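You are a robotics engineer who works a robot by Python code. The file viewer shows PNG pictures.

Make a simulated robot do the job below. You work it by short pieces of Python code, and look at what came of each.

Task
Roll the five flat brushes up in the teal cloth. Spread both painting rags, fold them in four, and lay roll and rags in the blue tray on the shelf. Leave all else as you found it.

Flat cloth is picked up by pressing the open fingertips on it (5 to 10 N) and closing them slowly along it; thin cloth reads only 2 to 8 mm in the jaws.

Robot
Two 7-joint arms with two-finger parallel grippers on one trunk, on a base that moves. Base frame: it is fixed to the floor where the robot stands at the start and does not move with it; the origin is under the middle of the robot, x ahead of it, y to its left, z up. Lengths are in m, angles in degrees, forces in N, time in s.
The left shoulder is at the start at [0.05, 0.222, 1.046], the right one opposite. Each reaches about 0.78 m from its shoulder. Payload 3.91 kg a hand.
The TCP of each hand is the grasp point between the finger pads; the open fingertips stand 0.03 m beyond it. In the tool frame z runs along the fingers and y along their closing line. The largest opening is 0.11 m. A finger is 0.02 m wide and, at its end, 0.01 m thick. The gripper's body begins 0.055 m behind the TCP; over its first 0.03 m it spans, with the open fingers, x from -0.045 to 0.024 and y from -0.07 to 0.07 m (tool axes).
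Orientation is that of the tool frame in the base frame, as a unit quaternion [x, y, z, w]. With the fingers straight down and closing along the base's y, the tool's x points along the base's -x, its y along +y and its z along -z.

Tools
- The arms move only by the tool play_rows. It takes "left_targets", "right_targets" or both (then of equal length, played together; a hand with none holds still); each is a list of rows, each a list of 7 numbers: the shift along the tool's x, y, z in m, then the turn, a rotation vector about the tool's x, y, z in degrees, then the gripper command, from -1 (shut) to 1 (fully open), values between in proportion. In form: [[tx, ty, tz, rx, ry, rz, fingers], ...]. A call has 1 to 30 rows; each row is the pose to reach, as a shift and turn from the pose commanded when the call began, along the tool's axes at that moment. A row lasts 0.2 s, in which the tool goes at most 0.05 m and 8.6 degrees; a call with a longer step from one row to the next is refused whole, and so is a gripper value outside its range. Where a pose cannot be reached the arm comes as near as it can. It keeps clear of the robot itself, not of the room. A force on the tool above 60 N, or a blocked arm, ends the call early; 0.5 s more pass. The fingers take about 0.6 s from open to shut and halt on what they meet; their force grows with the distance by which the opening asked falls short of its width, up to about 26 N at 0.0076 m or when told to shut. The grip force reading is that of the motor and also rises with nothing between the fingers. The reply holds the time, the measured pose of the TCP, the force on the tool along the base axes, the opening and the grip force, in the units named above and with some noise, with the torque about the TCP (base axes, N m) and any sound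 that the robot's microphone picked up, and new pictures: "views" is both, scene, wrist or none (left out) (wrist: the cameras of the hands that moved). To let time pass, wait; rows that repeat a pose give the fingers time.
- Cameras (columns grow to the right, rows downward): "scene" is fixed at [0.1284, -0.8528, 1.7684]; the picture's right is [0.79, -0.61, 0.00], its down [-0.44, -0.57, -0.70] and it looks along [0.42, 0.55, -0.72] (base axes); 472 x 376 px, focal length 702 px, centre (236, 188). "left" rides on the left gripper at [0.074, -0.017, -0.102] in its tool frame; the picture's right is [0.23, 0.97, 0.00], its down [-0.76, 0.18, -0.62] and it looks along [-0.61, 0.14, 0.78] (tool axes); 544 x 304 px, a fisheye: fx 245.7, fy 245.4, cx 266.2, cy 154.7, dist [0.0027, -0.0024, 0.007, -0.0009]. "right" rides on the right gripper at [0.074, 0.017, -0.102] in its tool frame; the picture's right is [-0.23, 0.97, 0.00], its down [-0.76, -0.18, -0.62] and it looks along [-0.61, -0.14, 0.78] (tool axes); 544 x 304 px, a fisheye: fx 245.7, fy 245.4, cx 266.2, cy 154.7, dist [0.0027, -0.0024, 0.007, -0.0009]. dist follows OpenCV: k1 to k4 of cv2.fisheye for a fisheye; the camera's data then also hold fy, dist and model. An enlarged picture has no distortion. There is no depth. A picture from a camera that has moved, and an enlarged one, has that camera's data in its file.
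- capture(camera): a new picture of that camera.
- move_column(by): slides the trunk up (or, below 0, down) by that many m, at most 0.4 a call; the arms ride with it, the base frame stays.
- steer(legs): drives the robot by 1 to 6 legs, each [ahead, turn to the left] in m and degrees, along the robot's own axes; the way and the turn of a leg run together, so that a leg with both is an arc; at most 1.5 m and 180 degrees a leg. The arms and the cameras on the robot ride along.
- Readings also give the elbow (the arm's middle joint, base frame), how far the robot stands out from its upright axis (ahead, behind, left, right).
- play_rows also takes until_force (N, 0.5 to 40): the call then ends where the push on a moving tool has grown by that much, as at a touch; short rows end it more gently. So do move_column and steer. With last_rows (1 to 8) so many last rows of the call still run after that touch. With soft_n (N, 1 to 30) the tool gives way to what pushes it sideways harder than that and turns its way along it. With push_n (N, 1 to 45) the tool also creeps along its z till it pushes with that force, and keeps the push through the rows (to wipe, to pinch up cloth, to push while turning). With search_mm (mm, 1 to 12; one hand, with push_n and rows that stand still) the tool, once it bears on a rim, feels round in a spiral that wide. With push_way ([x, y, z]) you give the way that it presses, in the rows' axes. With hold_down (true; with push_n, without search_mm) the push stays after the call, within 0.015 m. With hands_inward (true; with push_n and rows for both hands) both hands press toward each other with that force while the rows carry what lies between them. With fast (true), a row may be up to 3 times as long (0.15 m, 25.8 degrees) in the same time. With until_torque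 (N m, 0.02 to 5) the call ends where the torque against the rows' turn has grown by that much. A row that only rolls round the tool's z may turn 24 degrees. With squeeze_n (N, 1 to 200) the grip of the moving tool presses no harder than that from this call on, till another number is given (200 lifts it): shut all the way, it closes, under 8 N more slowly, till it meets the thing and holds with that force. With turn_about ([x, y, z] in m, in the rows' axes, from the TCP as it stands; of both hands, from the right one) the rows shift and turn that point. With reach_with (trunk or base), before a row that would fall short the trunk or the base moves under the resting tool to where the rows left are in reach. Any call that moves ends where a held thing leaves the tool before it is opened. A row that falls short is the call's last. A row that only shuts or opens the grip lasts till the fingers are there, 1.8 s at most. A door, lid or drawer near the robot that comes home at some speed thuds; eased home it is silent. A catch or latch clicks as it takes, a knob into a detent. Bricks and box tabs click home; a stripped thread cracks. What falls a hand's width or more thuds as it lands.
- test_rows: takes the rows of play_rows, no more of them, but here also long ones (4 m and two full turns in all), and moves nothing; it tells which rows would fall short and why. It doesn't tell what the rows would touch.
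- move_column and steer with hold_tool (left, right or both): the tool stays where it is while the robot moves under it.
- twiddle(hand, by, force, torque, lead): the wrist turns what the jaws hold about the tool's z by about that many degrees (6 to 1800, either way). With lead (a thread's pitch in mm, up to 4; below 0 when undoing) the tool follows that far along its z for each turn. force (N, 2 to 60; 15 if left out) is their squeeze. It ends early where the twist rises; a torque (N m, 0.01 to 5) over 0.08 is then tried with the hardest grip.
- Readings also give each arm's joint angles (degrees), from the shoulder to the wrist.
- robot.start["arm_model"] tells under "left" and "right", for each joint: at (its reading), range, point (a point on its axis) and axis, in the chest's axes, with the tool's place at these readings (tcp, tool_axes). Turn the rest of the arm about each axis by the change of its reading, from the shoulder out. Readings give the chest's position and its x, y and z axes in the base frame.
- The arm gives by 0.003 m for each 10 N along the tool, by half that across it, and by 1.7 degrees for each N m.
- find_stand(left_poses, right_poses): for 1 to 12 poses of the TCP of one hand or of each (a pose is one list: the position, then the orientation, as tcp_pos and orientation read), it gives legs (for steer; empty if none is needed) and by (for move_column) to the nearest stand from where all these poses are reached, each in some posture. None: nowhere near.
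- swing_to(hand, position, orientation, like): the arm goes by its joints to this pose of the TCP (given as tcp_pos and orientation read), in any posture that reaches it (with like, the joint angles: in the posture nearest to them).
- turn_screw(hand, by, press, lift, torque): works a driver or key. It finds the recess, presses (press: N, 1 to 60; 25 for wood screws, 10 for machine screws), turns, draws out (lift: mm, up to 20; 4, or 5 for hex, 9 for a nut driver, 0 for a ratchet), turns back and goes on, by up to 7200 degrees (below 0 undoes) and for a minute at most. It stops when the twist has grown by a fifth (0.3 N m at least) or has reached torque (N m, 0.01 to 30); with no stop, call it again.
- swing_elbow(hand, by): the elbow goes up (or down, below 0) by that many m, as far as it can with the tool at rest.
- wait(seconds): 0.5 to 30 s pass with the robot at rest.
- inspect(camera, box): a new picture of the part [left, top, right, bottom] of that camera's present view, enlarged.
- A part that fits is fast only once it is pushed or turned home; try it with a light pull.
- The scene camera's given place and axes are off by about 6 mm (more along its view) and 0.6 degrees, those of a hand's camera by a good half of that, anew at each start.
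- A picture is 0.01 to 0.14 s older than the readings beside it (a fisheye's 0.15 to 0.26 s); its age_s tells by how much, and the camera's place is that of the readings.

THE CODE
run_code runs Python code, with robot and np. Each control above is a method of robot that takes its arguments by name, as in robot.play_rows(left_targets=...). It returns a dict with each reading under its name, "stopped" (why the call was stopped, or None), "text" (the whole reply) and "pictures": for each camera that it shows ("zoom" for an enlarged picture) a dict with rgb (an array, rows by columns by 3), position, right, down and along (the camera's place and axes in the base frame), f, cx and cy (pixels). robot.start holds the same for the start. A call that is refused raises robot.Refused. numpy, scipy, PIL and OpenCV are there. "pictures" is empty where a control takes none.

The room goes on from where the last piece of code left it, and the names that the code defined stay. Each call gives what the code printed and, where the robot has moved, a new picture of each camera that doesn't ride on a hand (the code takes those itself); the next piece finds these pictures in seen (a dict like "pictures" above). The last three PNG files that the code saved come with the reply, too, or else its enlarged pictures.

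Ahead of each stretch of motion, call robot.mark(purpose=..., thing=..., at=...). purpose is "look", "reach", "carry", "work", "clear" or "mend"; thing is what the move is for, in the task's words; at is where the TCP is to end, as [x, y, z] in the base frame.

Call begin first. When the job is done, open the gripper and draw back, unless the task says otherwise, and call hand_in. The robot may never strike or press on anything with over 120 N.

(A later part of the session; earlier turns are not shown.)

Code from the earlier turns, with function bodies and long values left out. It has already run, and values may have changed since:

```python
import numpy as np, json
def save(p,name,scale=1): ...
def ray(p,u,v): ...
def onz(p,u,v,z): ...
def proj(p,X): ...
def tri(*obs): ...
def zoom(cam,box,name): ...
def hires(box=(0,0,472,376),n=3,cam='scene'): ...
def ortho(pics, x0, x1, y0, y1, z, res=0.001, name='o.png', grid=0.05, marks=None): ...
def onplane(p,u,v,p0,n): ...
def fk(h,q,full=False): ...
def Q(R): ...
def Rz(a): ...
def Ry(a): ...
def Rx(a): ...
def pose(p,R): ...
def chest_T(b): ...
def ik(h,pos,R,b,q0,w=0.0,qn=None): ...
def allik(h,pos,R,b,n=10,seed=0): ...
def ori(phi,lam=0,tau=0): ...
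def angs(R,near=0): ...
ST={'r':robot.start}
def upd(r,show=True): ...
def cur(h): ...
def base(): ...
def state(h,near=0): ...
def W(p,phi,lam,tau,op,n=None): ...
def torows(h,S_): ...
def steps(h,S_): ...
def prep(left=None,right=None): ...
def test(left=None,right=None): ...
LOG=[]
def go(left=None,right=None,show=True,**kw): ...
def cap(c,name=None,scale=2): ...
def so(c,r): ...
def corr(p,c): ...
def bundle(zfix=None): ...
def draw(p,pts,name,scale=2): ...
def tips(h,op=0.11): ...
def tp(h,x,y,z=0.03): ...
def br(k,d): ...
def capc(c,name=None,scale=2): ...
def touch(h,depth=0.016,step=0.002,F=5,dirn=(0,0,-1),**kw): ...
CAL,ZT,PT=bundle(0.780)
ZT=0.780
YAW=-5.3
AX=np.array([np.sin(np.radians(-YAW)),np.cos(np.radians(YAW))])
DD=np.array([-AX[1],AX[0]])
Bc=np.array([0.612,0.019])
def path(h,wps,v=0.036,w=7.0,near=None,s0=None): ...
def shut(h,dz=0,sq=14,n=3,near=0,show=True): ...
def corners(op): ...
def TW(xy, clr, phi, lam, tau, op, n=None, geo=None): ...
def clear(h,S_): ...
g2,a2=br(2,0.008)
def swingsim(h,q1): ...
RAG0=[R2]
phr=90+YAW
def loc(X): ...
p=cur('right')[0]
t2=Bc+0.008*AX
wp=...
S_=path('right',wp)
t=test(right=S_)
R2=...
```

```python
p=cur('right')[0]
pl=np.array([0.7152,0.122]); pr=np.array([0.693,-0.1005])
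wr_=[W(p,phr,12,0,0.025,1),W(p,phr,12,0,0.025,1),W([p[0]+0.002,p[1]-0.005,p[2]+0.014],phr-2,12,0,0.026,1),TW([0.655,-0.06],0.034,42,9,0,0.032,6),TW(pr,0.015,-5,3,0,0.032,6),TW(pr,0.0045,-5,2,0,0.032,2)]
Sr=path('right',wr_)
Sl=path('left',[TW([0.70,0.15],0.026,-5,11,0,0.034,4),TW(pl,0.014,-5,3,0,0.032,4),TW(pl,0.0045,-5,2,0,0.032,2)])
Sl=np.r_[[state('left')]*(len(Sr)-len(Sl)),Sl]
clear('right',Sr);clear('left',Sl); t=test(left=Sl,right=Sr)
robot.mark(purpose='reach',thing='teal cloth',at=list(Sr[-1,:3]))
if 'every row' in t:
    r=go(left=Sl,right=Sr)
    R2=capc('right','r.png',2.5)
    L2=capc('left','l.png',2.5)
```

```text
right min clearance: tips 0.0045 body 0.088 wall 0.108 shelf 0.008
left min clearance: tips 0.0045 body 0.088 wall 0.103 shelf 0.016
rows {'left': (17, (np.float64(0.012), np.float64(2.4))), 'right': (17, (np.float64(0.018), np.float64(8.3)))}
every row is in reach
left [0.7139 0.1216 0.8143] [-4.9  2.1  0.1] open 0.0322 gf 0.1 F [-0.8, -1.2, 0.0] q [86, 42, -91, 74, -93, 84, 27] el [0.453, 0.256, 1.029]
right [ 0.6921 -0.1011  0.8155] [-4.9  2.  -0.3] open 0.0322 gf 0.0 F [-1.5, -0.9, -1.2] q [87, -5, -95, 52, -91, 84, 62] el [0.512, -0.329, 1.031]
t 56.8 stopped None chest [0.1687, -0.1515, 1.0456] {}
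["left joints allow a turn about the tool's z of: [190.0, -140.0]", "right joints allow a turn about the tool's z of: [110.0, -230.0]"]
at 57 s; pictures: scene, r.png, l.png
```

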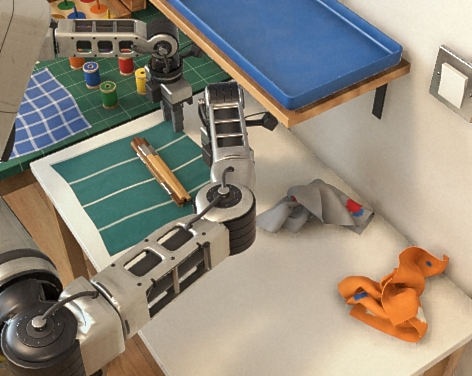

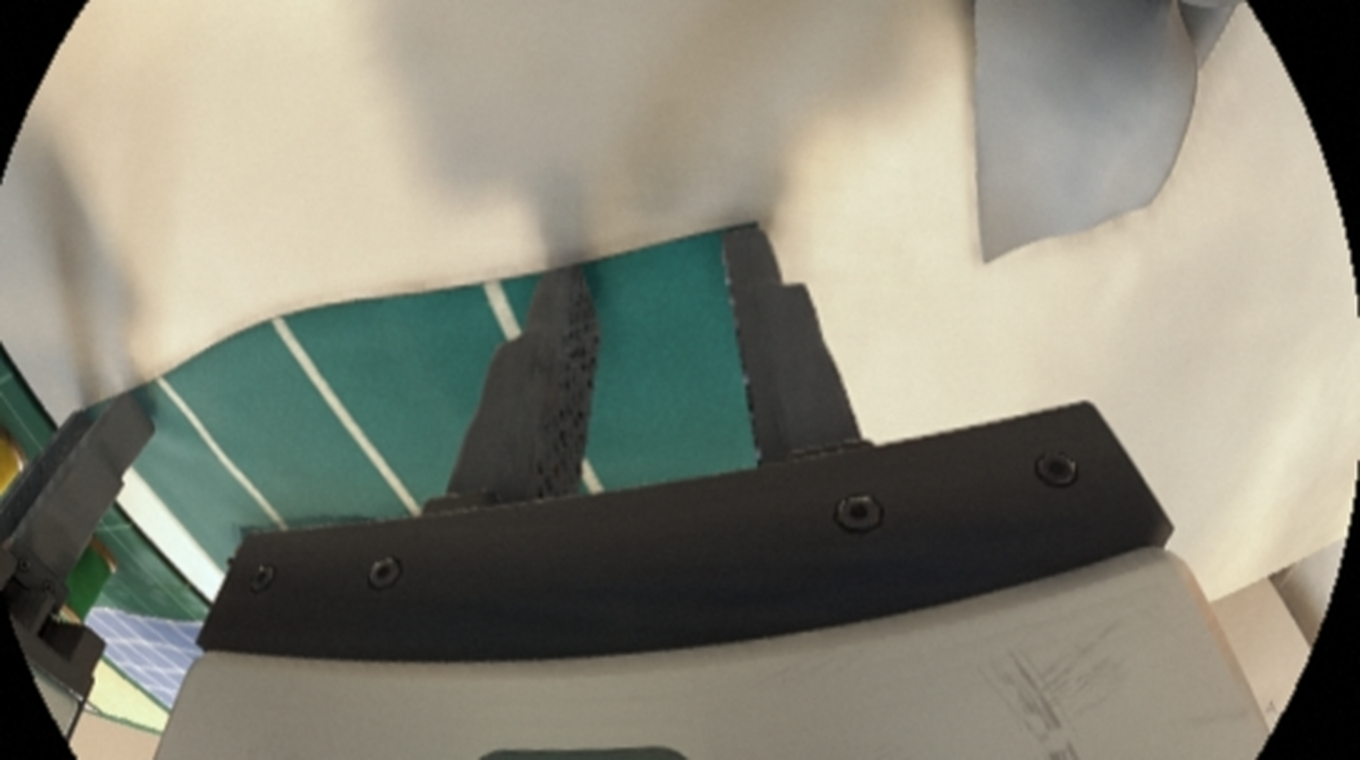

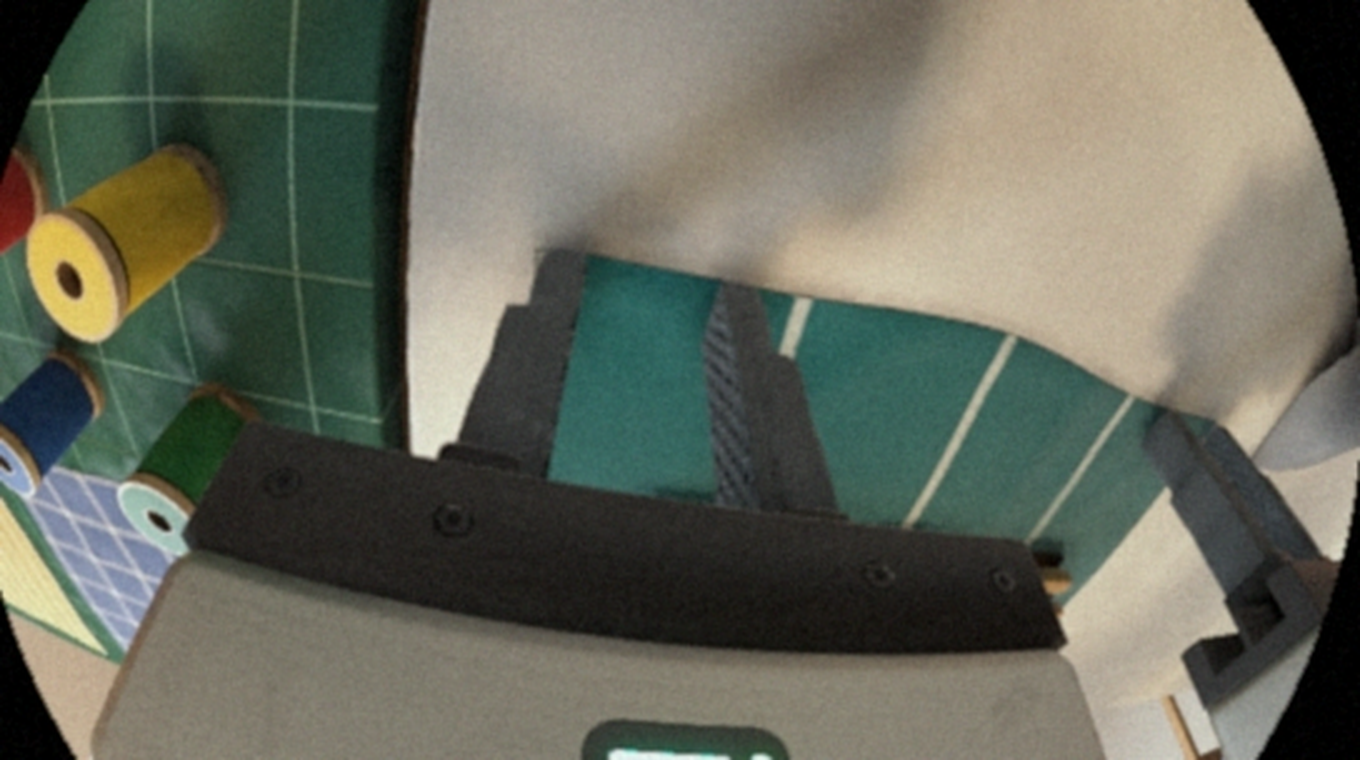

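```python
def pinchrows(h,shift=(0,0),pre=5,n=7,post=2,near=0):
    s=state(h,near); op=s[6]; out=[s.copy() for _ in range(pre)]
    for i in range(1,n+1):
        x=s.copy(); x[6]=op*(1-i/n); x[:2]+=np.array(shift)*min(1,i/n*op/(op-0.004)); out.append(x)
    return np.array(out+[out[-1]]*post)
robot.mark(purpose='work',thing='teal cloth',at=[0.694,-0.088,0.812])
r=go(left=pinchrows('left',-AX*0.013),right=pinchrows('right',AX*0.013),push_n=7,squeeze_n=200)
R2=capc('right','r.png',2.5)
L2=capc('left','l.png',2.5)
```

```text
left [0.7133 0.1099 0.8119] [-4.6  2.5  0.3] open 0.0032 gf 3.1 F [-2.5, 2.5, 6.8] q [86, 41, -91, 75, -94, 83, 29] el [0.456, 0.252, 1.027]
right [ 0.6934 -0.0881  0.8116] [-4.9  2.2 -0. ] open 0.0022 gf 26.4 F [0.2, -1.6, 6.8] q [87, -8, -95, 48, -91, 84, 61] el [0.509, -0.313, 1.027]
t 64.6 stopped None chest [0.1677, -0.1517, 1.0456] {}
["left joints allow a turn about the tool's z of: [200.0, -140.0]", "right joints allow a turn about the tool's z of: [110.0, -230.0]"]
at 65 s; pictures: scene, r.png, l.png
```

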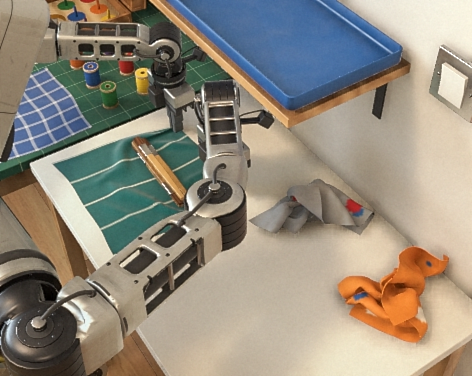

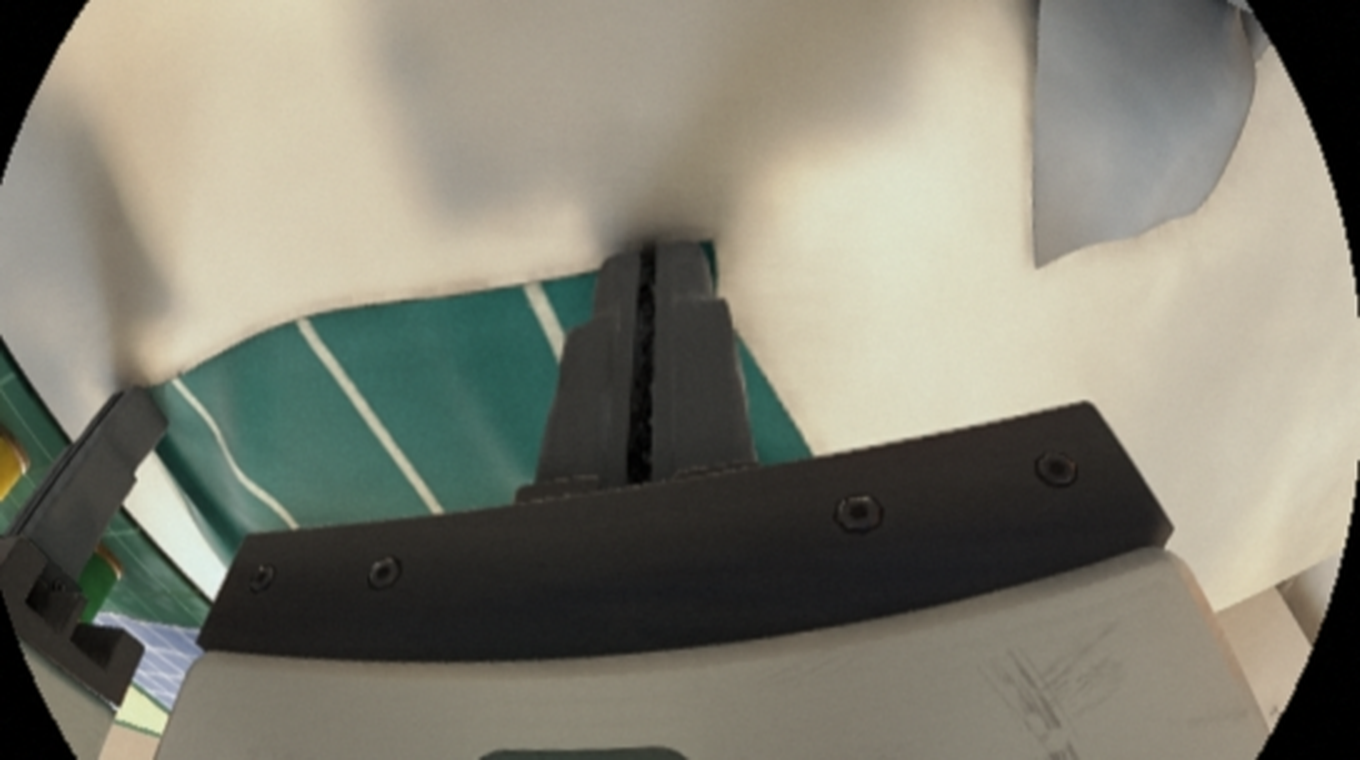

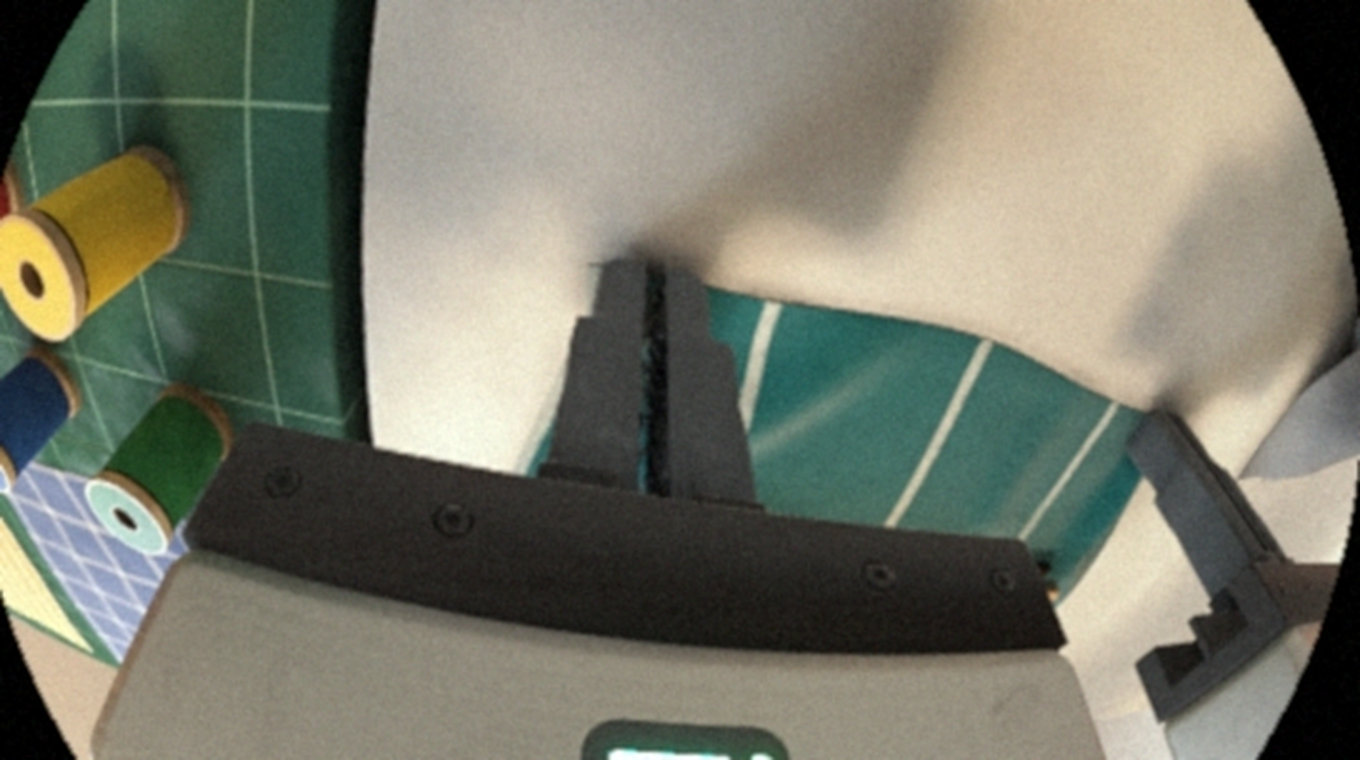

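```python
Z=corr(zoom('scene',[100,90,240,210],'z1.png'),CAL['scene'])
Z=corr(zoom('right',[220,80,310,170],'z2.png'),CAL['right'])
Z=corr(zoom('left',[215,85,315,205],'z3.png'),CAL['left'])
print(LOG[-1])
```

```text
time_s: 64.6
left_tcp_pos: [0.7133, 0.1099, 0.8119]
left_orientation: [0.999, -0.04, 0.022, -0.002]
left_force: [-2.5, 2.5, 6.8]
left_mean force: [-2.48, 2.43, 6.68]
left_wrist_torque: [0.04, -0.32, -0.13]
left_opening: 0.0032
left_gripper_force: 3.1
left_joint angles: [85.5, 41.4, -91.3, 74.6, -93.5, 83.0, 29.1]
left_elbow: [0.456, 0.252, 1.027]
right_tcp_pos: [0.6934, -0.0881, 0.8116]
right_orientation: [0.999, -0.043, 0.019, 0.001]
right_force: [0.2, -1.6, 6.8]
right_mean force: [0.11, -1.5, 7.44]
right_wrist_torque: [0.19, -0.03, 0.21]
right_opening: 0.0022
right_gripper_force: 26.4
right_joint angles: [86.8, -8.1, -94.8, 47.8, -91.4, 83.7, 60.9]
right_elbow: [0.509, -0.313, 1.027]
left joints allow a turn about the tool's z of: [200.0, -140.0]
right joints allow a turn about the tool's z of: [110.0, -230.0]
trunk travel left (down, up): [-0.289, 0.194]
robot x, y, heading: [0.1672, -0.1535, -0.6]
stands out: [0.64, 0.29, 0.47, 0.29]
chest position: [0.1677, -0.1517, 1.0456]
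chest axes: [[1.0, -0.0035, 0.0013], [0.0035, 1.0, 0.0003], [-0.0013, -0.0003, 1.0]]
at 65 s; pictures: z1.png, z2.png, z3.png
```

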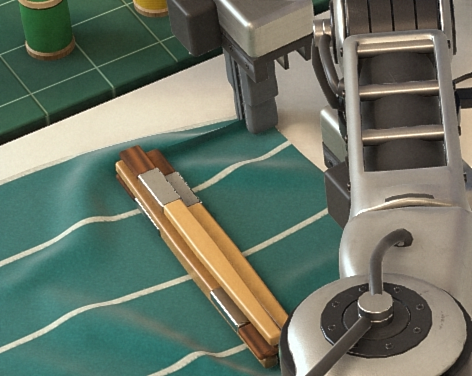

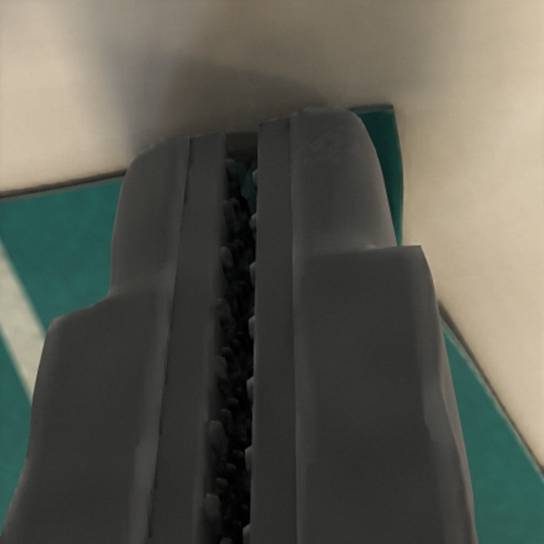

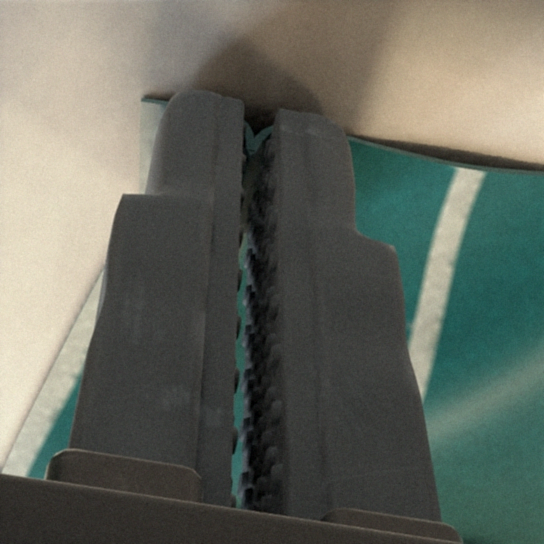

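```python
r=robot.play_rows(left_targets=[[0,0,0,0,0,0,-1]]); upd(r)
def HW(a,s,h,lam,op=0,n=None,phi=YAW,tau=0,pt=(-0.01,0,0.03)):
    # waypoint from a point of the fingertip: a along the roll, s toward the robot (from Bc), h over the table
    R=ori(phi,lam,tau); X=np.r_[Bc+AX*a+DD*s,ZT+h]; return W(X-R@np.array(pt),phi,lam,tau,op,n)
for h in ('left','right'):
    p,R=cur(h); print(h,loc(p+R@np.array([-0.01,0,0.03])))
```

```text
left [0.7133 0.1099 0.8119] [-4.6  2.5  0.3] open 0.0032 gf 3.7 F [-2.6, 2.5, 6.7] q [86, 41, -91, 75, -94, 83, 29] el [0.456, 0.252, 1.027]
right [ 0.6934 -0.0881  0.8117] [-4.9  2.2 -0. ] open 0.0022 gf 26.2 F [0.2, -1.6, 6.4] q [87, -8, -95, 48, -91, 84, 61] el [0.509, -0.313, 1.027]
t 64.9 stopped None chest [0.1678, -0.1517, 1.0456] {}
left [-0.0838  0.0999  0.0015]
right [-0.0821 -0.0992  0.0013]
at 65 s; pictures: scene
```

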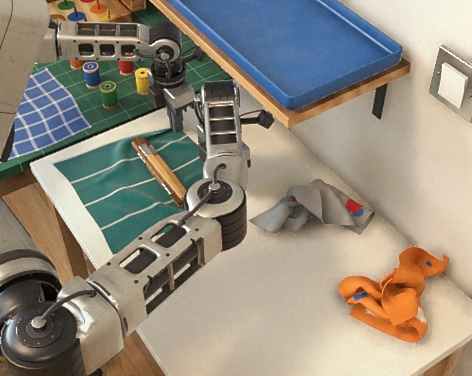

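```python
def foldwp(a): return [HW(a,-0.076,0.019,9,0,3),HW(a,-0.046,0.044,22,0,3),HW(a,-0.006,0.052,35,0,3),HW(a,0.02,0.042,44,0,3),HW(a,0.028,0.026,48,0,3)]
Sl=path('left',foldwp(0.0995)); Sr=path('right',foldwp(-0.099))
sl=state('left'); sl[6]=0.008; s0=sl.copy(); s0[6]=0
Sl=np.r_[[sl,s0,s0],Sl]; Sr=np.r_[[state('right')]*3,Sr]
clear('right',Sr);clear('left',Sl); t=test(left=Sl,right=Sr)
```

```text
right min clearance: tips 0.0013 body 0.057 wall 0.108 shelf 0.017
left min clearance: tips 0.0014 body 0.057 wall 0.104 shelf 0.017
rows {'left': (18, (np.float64(0.017), np.float64(4.7))), 'right': (18, (np.float64(0.017), np.float64(4.6)))}
every row is in reach
at 65 s; pictures: scene
```

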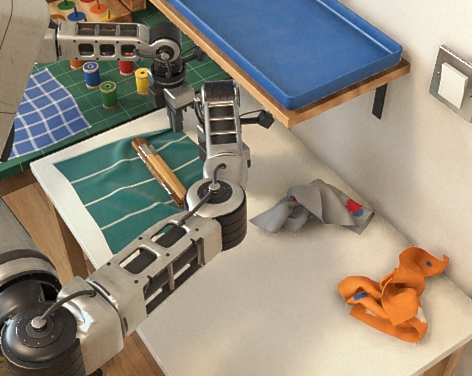

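```python
robot.mark(purpose='work',thing='teal cloth',at=list(Sr[-1,:3]))
r=go(left=Sl,right=Sr)
R2=capc('right','r.png',2.5)
L2=capc('left','l.png',2.5)
Z=corr(zoom('scene',[100,90,240,210],'z1.png'),CAL['scene'])
```

```text
left [0.5773 0.122  0.8296] [-5.9 47.3 -0.3] open 0.0022 gf 16.6 F [0.2, -0.6, 0.6] q [72, 83, -94, 138, -154, 54, 72] el [0.273, 0.363, 1.027]
right [ 0.5596 -0.0746  0.8296] [-5.3 47.7 -0. ] open 0.002 gf 26.1 F [-1.0, -2.1, -1.6] q [97, -9, -112, 107, -130, 93, 127] el [0.508, -0.311, 1.074]
t 70.0 stopped None chest [0.1687, -0.1514, 1.0456] {}
["left joints allow a turn about the tool's z of: [250.0, -100.0]", "right joints allow a turn about the tool's z of: [70.0, -130.0]"]
at 70 s; pictures: scene, r.png, l.png, z1.png
```

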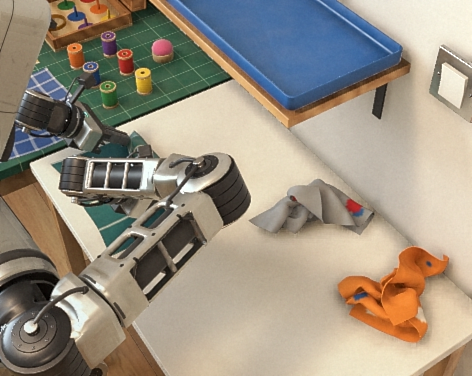

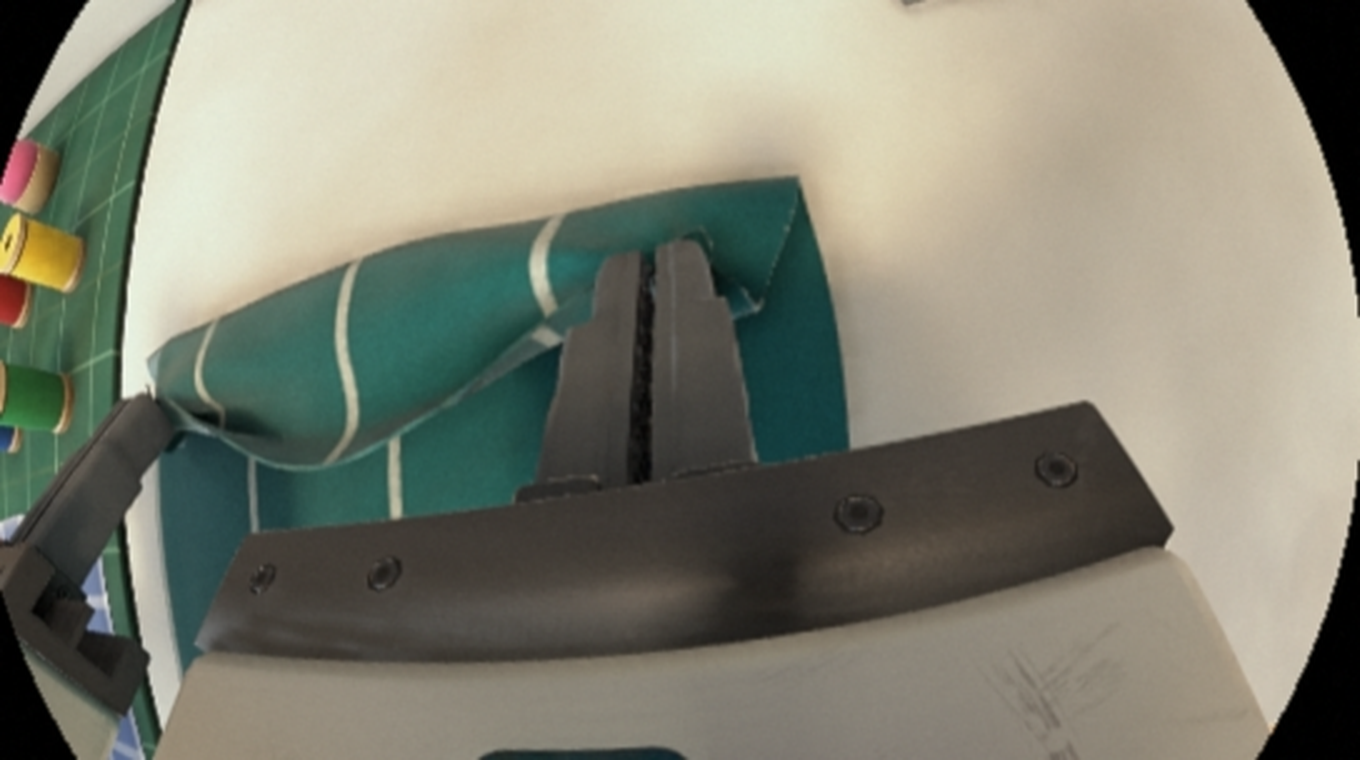

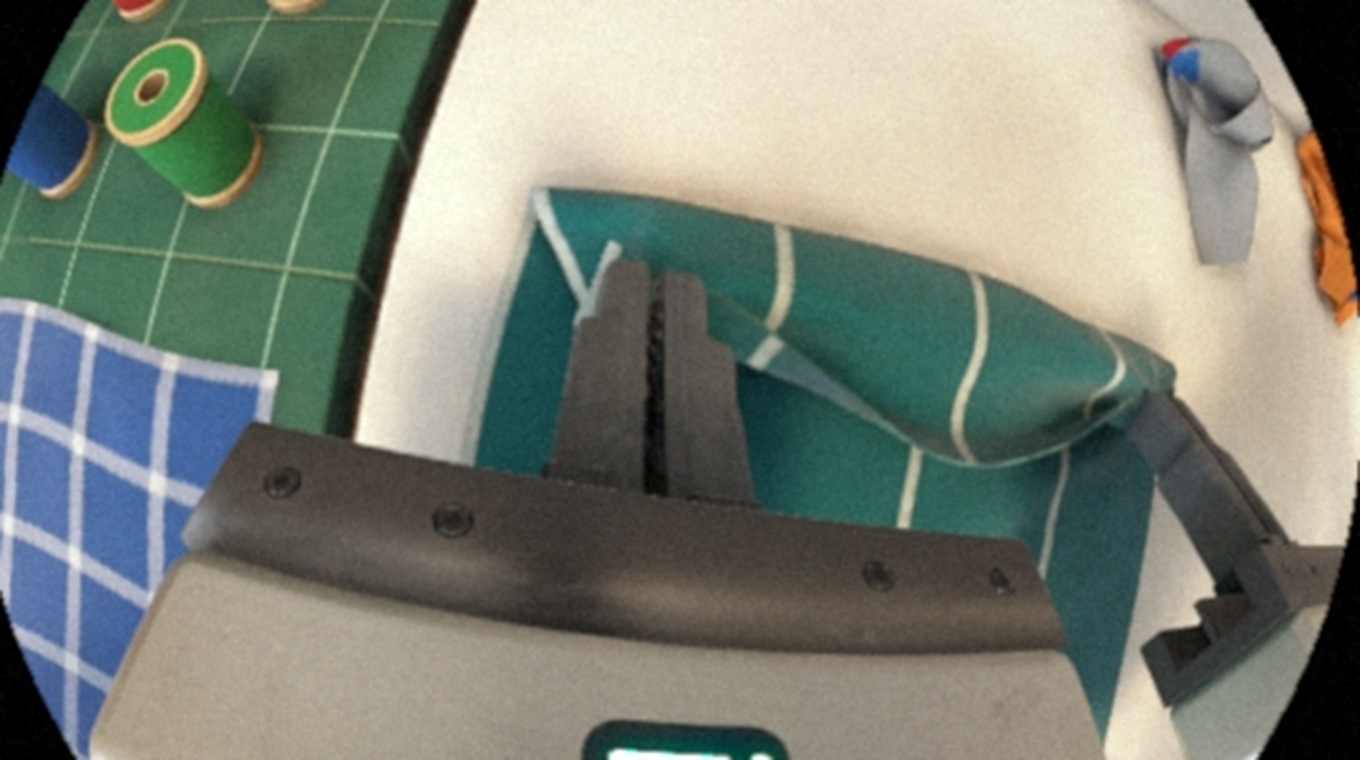

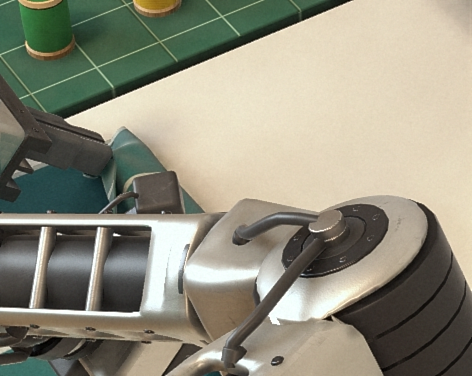

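```python
def T2(l,r_,sc=2.5):
    X,e=tri((L2,l[0]/sc,l[1]/sc),(R2,r_[0]/sc,r_[1]/sc)); return loc(X),e
print('edge mid',T2((970,463),(328,464)))
print('rear-left corner',T2((537,190),(148,360)))
print('rear-right corner',T2((1173,368),(798,178)))
print('edge s1',T2((778,338),(222,428)))
print('edge s3',T2((1090,425),(540,327)))
for u,v in ((782,226),(975,273),(1098,330)): print('L sil',[loc(onz(L2,u/2.5,v/2.5,ZT+h)) for h in (0.005,0.02)])
for u,v in ((213,322),(355,262),(558,217)): print('R sil',[loc(onz(R2,u/2.5,v/2.5,ZT+h)) for h in (0.005,0.02)])
print('base stripe',loc(onz(L2,915/2.5,450/2.5,ZT+.002)),loc(onz(R2,394/2.5,440/2.5,ZT+.002)))
Z=corr(zoom('right',[50,60,350,220],'z2.png'),CAL['right'])
Z=corr(zoom('left',[190,60,490,220],'z3.png'),CAL['left'])
```

```text
edge mid (array([0.0509, 0.001 , 0.0319]), [0.0004, 0.0004])
rear-left corner (array([-0.0114,  0.134 ,  0.0074]), [0.0001, 0.0001])
rear-right corner (array([-0.0066, -0.1372,  0.0126]), [0.0008, 0.0008])
edge s1 (array([0.0276, 0.0611, 0.0218]), [0.0032, 0.0032])
edge s3 (array([ 0.0272, -0.064 ,  0.0228]), [0.0035, 0.0035])
L sil [array([-0.0175,  0.0573,  0.005 ]), array([-0.0099,  0.0623,  0.02  ])]
L sil [array([-0.0204, -0.0192,  0.005 ]), array([-0.0126, -0.0075,  0.02  ])]
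L sil [array([-0.0141, -0.0887,  0.005 ]), array([-0.0069, -0.0709,  0.02  ])]
R sil [array([-0.0177,  0.0868,  0.005 ]), array([-0.0096,  0.0681,  0.02  ])]
R sil [array([-0.0206,  0.0087,  0.005 ]), array([-0.0123, -0.0027,  0.02  ])]
R sil [array([-0.0152, -0.0667,  0.005 ]), array([-0.0074, -0.0711,  0.02  ])]
base stripe [0.0462 0.0015 0.002 ] [ 0.0422 -0.0023  0.002 ]
at 70 s; pictures: z2.png, z3.png
```

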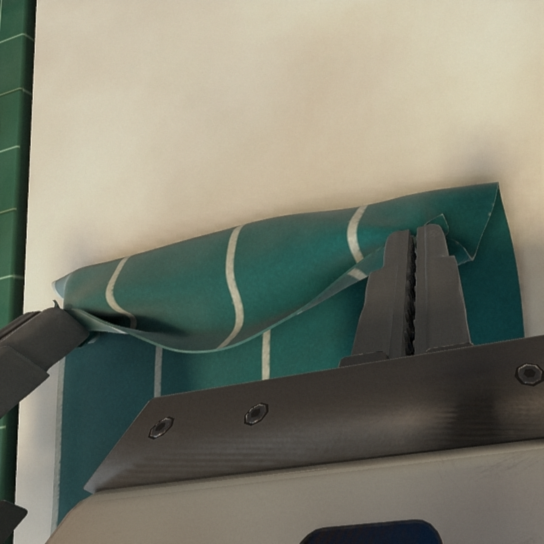

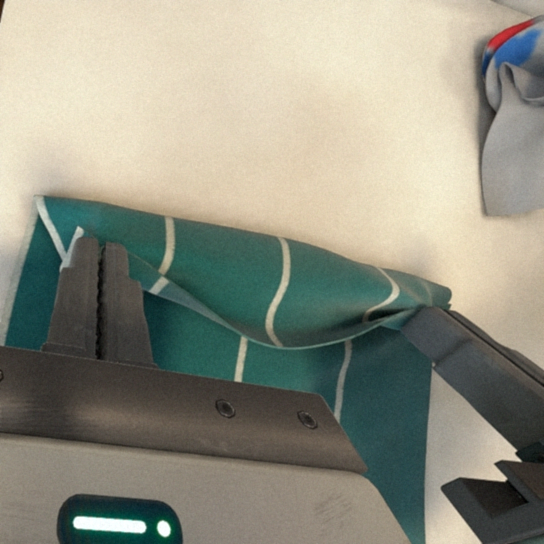

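```python
SG={'left':1,'right':-1}; PH={'left':270+YAW-360,'right':90+YAW}
def SW(h,a,s,hh,t,op,n=None,lam=18,back=0.0,depth=0.011):
    # roll centre at (a,s,hh); t = tilt toward the robot; fingertips reach 'depth' past the centre
    R=ori(PH[h],lam,SG[h]*t); X=np.r_[Bc+AX*a*SG[h]+DD*s,ZT+hh]
    return W(X-R[:,2]*(0.03-depth+back),PH[h],lam,SG[h]*t,op,n)
def simpath(h,S_,b,q0=None,every=3):
    q=np.array(ST['r'][h+'_joint angles']) if q0 is None else q0; out=[]
    for i,s in enumerate(S_):
        q,e,el,wr=ik(h,s[:3],ori(*s[3:6]),b,q,0.01)
        if i%every==0 or i==len(S_)-1 or e>2: print('  ',i,s[3:6].round(0),q.round(0),'e%.1f'%e,'el',el.round(2),'wr',wr.round(2))
    return q
b0=base()
for dz in (0,0.09):
  for h in ('left','right'):
    b=(b0[0],b0[1],-0.2,b0[3]+dz); print(h,dz)
    S_=np.array([SW(h,0.055,0.0,0.026,t,0)[0] for t in np.r_[np.arange(0,-26,-5),np.arange(-20,56,5)]])
    simpath(h,S_,b,np.array([80,45,-85,95,-90,75,-40]) if h=='left' else np.array([80,0,-85,75,-90,70,-15]),every=5)
```

```text
left 0
   0 [-95.  18.   0.] [ 79.  58. -83.  99. -81.  78. -56.] e0.0 el [0.39 0.31 1.01] wr [0.62 0.14 1.  ]
   5 [-95.  18. -25.] [ 80.  43. -85.  73. -69. 100. -60.] e0.0 el [0.45 0.26 1.01] wr [0.71 0.13 0.99]
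   10 [-95.  18.   0.] [ 78.  58. -82.  99. -82.  78. -56.] e0.0 el [0.39 0.31 1.01] wr [0.62 0.14 1.  ]
   15 [-95.  18.  25.] [  73.   71.  -82.  118. -102.   55.  -50.] e0.0 el [0.33 0.34 1.01] wr [0.54 0.15 0.99]
   20 [-95.  18.  50.] [  59.   79.  -83.  129. -146.   32.  -28.] e0.0 el [0.29 0.36 1.01] wr [0.47 0.15 0.93]
   21 [-95.  18.  55.] [  54.   80.  -81.  130. -161.   29.  -18.] e0.0 el [0.28 0.36 1.01] wr [0.46 0.15 0.92]
right 0
   0 [85. 18.  0.] [ 83.   4. -88.  81. -95.  72.  -9.] e0.0 el [ 0.51 -0.38  1.01] wr [ 0.6 -0.1  1. ]
   5 [85. 18. 25.] [ 78.  -4. -81.  54. -76.  86. -25.] e0.0 el [ 0.51 -0.34  0.99] wr [ 0.68 -0.11  0.99]
   10 [85. 18.  0.] [ 82.   4. -88.  81. -95.  73.  -9.] e0.0 el [ 0.51 -0.38  1.  ] wr [ 0.6 -0.1  1. ]
   15 [ 85.  18. -25.] [  85.    5.  -96.   98. -124.   70.   11.] e0.0 el [ 0.51 -0.38  1.02] wr [ 0.52 -0.09  0.99]
   20 [ 85.  18. -50.] [  85.   -0. -108.  106. -153.   81.   27.] e0.0 el [ 0.51 -0.36  1.01] wr [ 0.45 -0.09  0.93]
   21 [ 85.  18. -55.] [  85.   -1. -110.  106. -158.   83.   29.] e0.0 el [ 0.51 -0.35  1.01] wr [ 0.44 -0.09  0.92]
left 0.09
   0 [-95.  18.   0.] [ 70.  55. -87.  94. -87.  68. -60.] e0.0 el [0.4  0.3  1.07] wr [0.62 0.14 1.  ]
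   5 [-95.  18. -25.] [ 72.  39. -88.  66. -73.  92. -66.] e0.0 el [0.45 0.24 1.06] wr [0.71 0.13 0.99]
   10 [-95.  18.   0.] [ 70.  55. -87.  94. -87.  68. -60.] e0.0 el [0.4  0.3  1.07] wr [0.62 0.14 1.  ]
   15 [-95.  18.  25.] [  62.   67.  -87.  112. -112.   43.  -50.] e0.0 el [0.34 0.34 1.07] wr [0.54 0.15 0.99]
   20 [-95.  18.  50.] [  29.   71.  -64.  119. -163.   26.  -25.] e0.0 el [0.28 0.35 1.04] wr [0.47 0.15 0.93]
   21 [-95.  18.  55.] [   5.   64.  -38.  118. -163.   25.  -37.] e0.0 el [0.25 0.33 1.  ] wr [0.46 0.15 0.92]
right 0.09
   0 [85. 18.  0.] [  74.    3.  -94.   75. -101.   64.  -12.] e0.0 el [ 0.5  -0.37  1.05] wr [ 0.6 -0.1  1. ]
   5 [85. 18. 25.] [ 70.  -7. -84.  44. -79.  80. -34.] e0.0 el [ 0.49 -0.32  1.04] wr [ 0.68 -0.11  0.99]
   10 [85. 18.  0.] [  73.    3.  -93.   75. -102.   65.  -12.] e0.0 el [ 0.5  -0.37  1.05] wr [ 0.6 -0.1  1. ]
   15 [ 85.  18. -25.] [  74.    3. -102.   92. -135.   64.   12.] e0.0 el [ 0.5  -0.37  1.05] wr [ 0.52 -0.09  0.99]
   20 [ 85.  18. -50.] [  77.   -3. -118.   96. -163.   74.   33.] e0.0 el [ 0.5  -0.34  1.06] wr [ 0.45 -0.09  0.93]
   21 [ 85.  18. -55.] [  82.   -9. -126.   96. -163.   76.   43.] e0.0 el [ 0.51 -0.31  1.08] wr [ 0.44 -0.09  0.92]
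at 70 s; pictures: none, as the robot has not moved
```

```python
LAM=22
def SW(h,a,s,hh,t,op,n=None,lam=None,back=0.0,depth=0.009,off=0.0):
    lam=LAM if lam is None else lam
    R=ori(PH[h],lam,SG[h]*t); X=np.r_[Bc+AX*a*SG[h]+DD*s,ZT+hh]
    fr=np.r_[DD*np.cos(np.radians(t)),-np.sin(np.radians(t))]   # toward the front finger
    return W(X-R[:,2]*(0.03-depth+back)+fr*off,PH[h],lam,SG[h]*t,op,n)
SS={}
for h in ('left','right'):
    g=SG[h]
    wp=[HW(g*0.106,0.028,0.025,48,0.016,1),HW(g*0.112,0.029,0.025,48,0.03,1),HW(g*0.112,0.032,0.027,48,0.03,1),HW(g*0.112,0.041,0.047,42,0.034,3),
        TW(Bc+AX*g*0.095+DD*0.015,0.055,YAW-g*45,30,0,0.05,6),SW(h,0.062,0.005,0.05,0,0.064,6),SW(h,0.06,0.005,0.0155,0,0.064,4)]
    SS[h]=path(h,wp); clear(h,SS[h])
t=test(**SS)
```

```text
left min clearance: tips 0.0034 body 0.056 wall 0.238 shelf 9.000
right min clearance: tips 0.0034 body 0.056 wall 0.241 shelf 9.000
rows {'left': (22, (np.float64(0.011), np.float64(8.3))), 'right': (22, (np.float64(0.011), np.float64(8.3)))}
every row is in reach
at 70 s; pictures: scene
```

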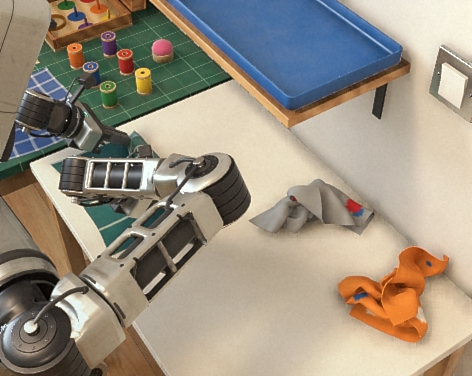

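```python
robot.mark(purpose='reach',thing='teal cloth with brushes',at=list(SS['right'][-1,:3]))
r=go(left=SS['left'][:-4],right=SS['right'][:-4])
R2=capc('right','r.png',2.5)
L2=capc('left','l.png',2.5)
Z=corr(zoom('scene',[100,90,240,210],'z1.png'),CAL['scene'])
```

```text
left [0.6136 0.0891 0.8492] [-95.2  21.9   0.3] open 0.0643 gf 0.0 F [0.9, -0.2, -0.8] q [84, 61, -86, 99, -74, 77, -60] el [0.38, 0.322, 1.031]
right [ 0.6005 -0.0506  0.8498] [84.8 21.9  0.1] open 0.0641 gf 0.0 F [-2.4, -2.5, -2.0] q [94, 8, -99, 87, -82, 60, -8] el [0.515, -0.396, 1.065]
t 74.3 stopped None chest [0.1686, -0.1515, 1.0452] {}
["left joints allow a turn about the tool's z of: [110.0, -230.0]", "right joints allow a turn about the tool's z of: [220.0, -160.0]"]
at 74 s; pictures: scene, r.png, l.png, z1.png
```

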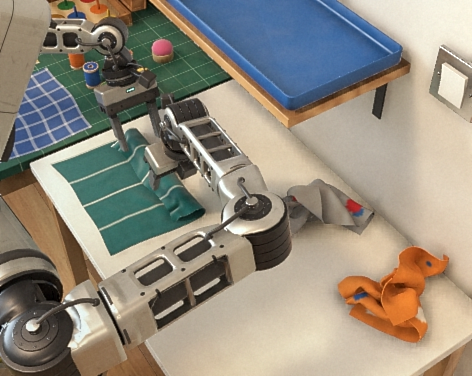

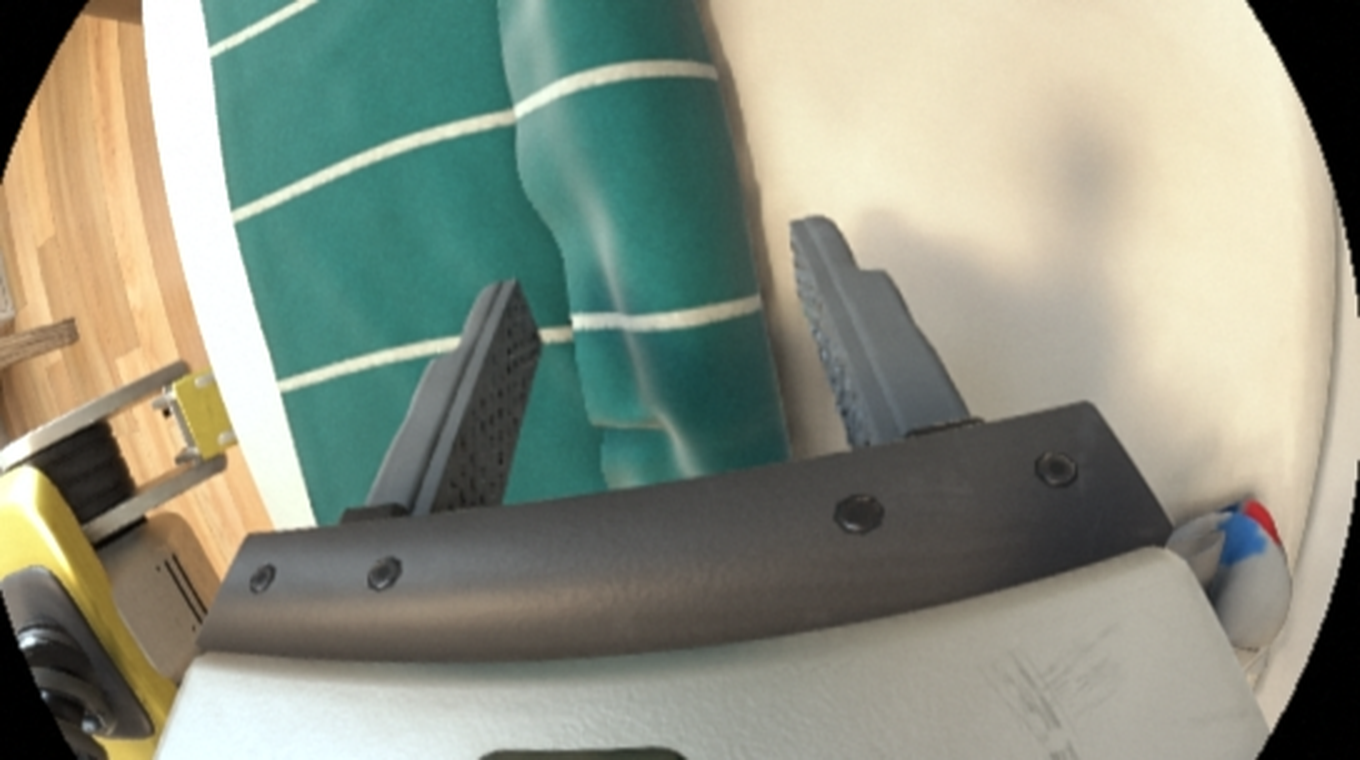

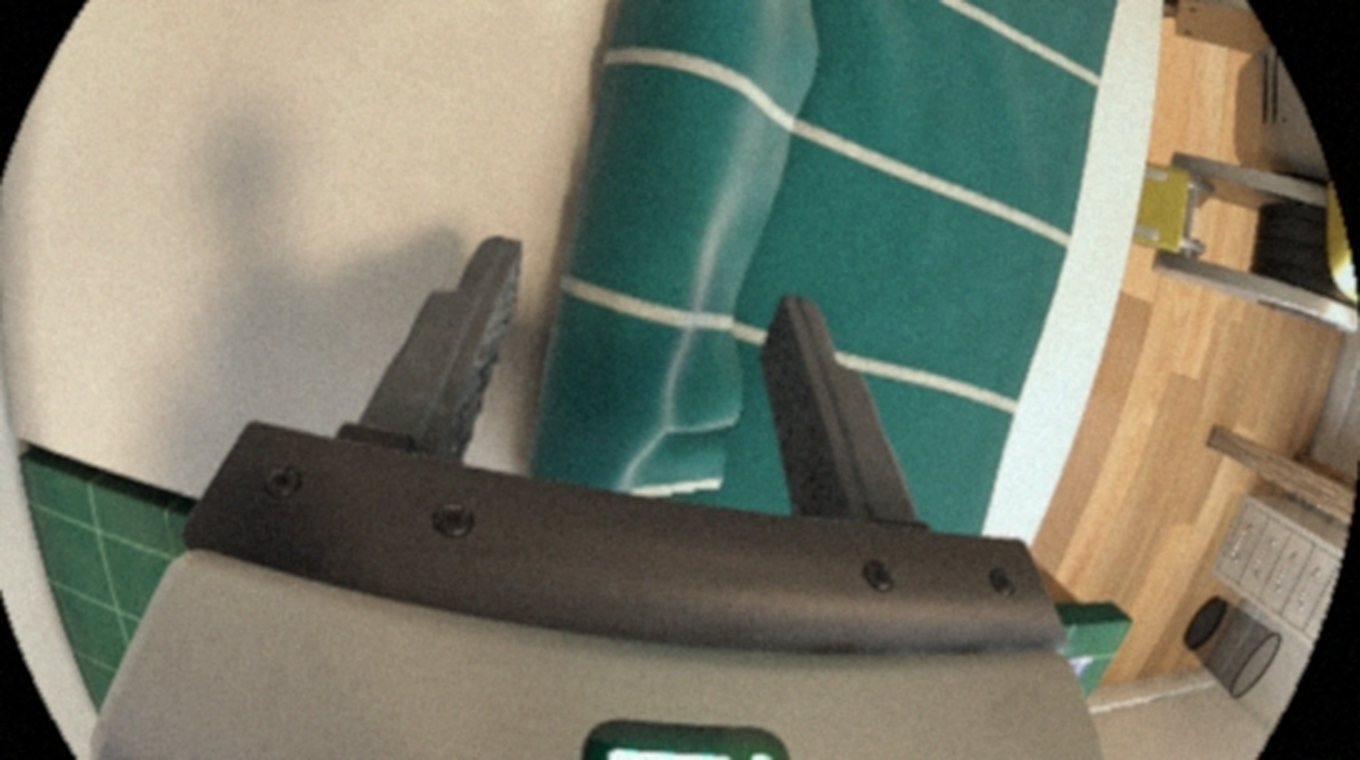

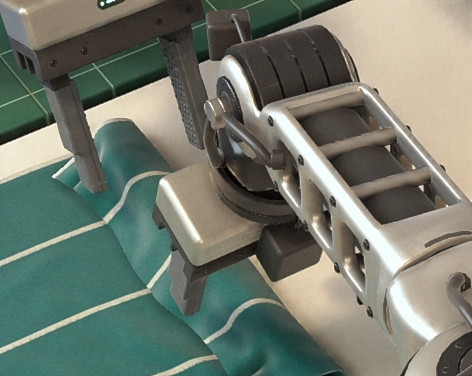

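```python
for nm,p,pts in (('L',L2,[(563,284,.012),(733,322,.005),(603,58,.012),(793,125,.004),(740,415,.012),(690,320,.004)]),('R',R2,[(760,302,.012),(573,322,.005),(718,72,.012),(516,115,.004),(590,420,.01)])):
    for u,v,h in pts: print(nm,u,v,loc(onz(p,u/2.5,v/2.5,ZT+h)))
print(T2((793,125),(516,115)),T2((603,58),(718,72)),T2((700,65),(600,72)))
```

```text
L 563 284 [-0.0176  0.0628  0.012 ]
L 733 322 [0.0367 0.0652 0.005 ]
L 603 58 [-0.0199 -0.0055  0.012 ]
L 793 125 [ 0.0414 -0.0007  0.004 ]
L 740 415 [0.0446 0.0931 0.012 ]
L 690 320 [0.0232 0.0675 0.004 ]
R 760 302 [-0.018  -0.0724  0.012 ]
R 573 322 [ 0.0387 -0.0685  0.005 ]
R 718 72 [-0.0196 -0.0056  0.012 ]
R 516 115 [ 0.0417 -0.0018  0.004 ]
R 590 420 [ 0.0398 -0.099   0.01  ]
(array([ 0.0423, -0.0012,  0.0014]), [0.0002, 0.0002]) (array([-0.0198, -0.0056,  0.012 ]), [0.0001, 0.0001]) (array([ 0.0076, -0.0038,  0.0356]), [0.0016, 0.0016])
at 74 s; pictures: none, as the robot has not moved
```

```python
SS={h:path(h,[SW(h,0.06,0.003,0.0166,0,0.062,4),SW(h,0.06,0.002,0.0166,0,0.0,1),SW(h,0.06,0.002,0.0166,0,0.0,2)]) for h in SG}
for h in SS: SS[h][4:,6]=0; clear(h,SS[h])
r=go(**SS,squeeze_n=12)
def look(box=(100,90,240,210)):
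    global R2,L2,Z
    R2=capc('right','r.png',2); L2=capc('left','l.png',2); Z=corr(zoom('scene',list(box),'z1.png'),CAL['scene'])
look()
```

```text
left min clearance: tips 0.0045 body 0.070 wall 0.235 shelf 9.000
right min clearance: tips 0.0045 body 0.070 wall 0.238 shelf 9.000
left [0.6195 0.0869 0.817 ] [-95.   22.2   0.3] open 0.0308 gf 11.8 F [9.7, -2.1, -0.6] q [81, 60, -87, 97, -76, 73, -61] el [0.385, 0.318, 1.019]
right [ 0.6075 -0.0491  0.8173] [84.4 22.1 -0.6] open 0.0304 gf 11.5 F [4.7, -1.7, -0.3] q [91, 7, -101, 84, -85, 57, -8] el [0.516, -0.391, 1.048]
t 78.0 stopped None chest [0.1692, -0.1515, 1.0452] {}
["left joints allow a turn about the tool's z of: [110.0, -230.0]", "right joints allow a turn about the tool's z of: [180.0, -160.0]"]
at 79 s; pictures: scene, r.png, l.png, z1.png
```

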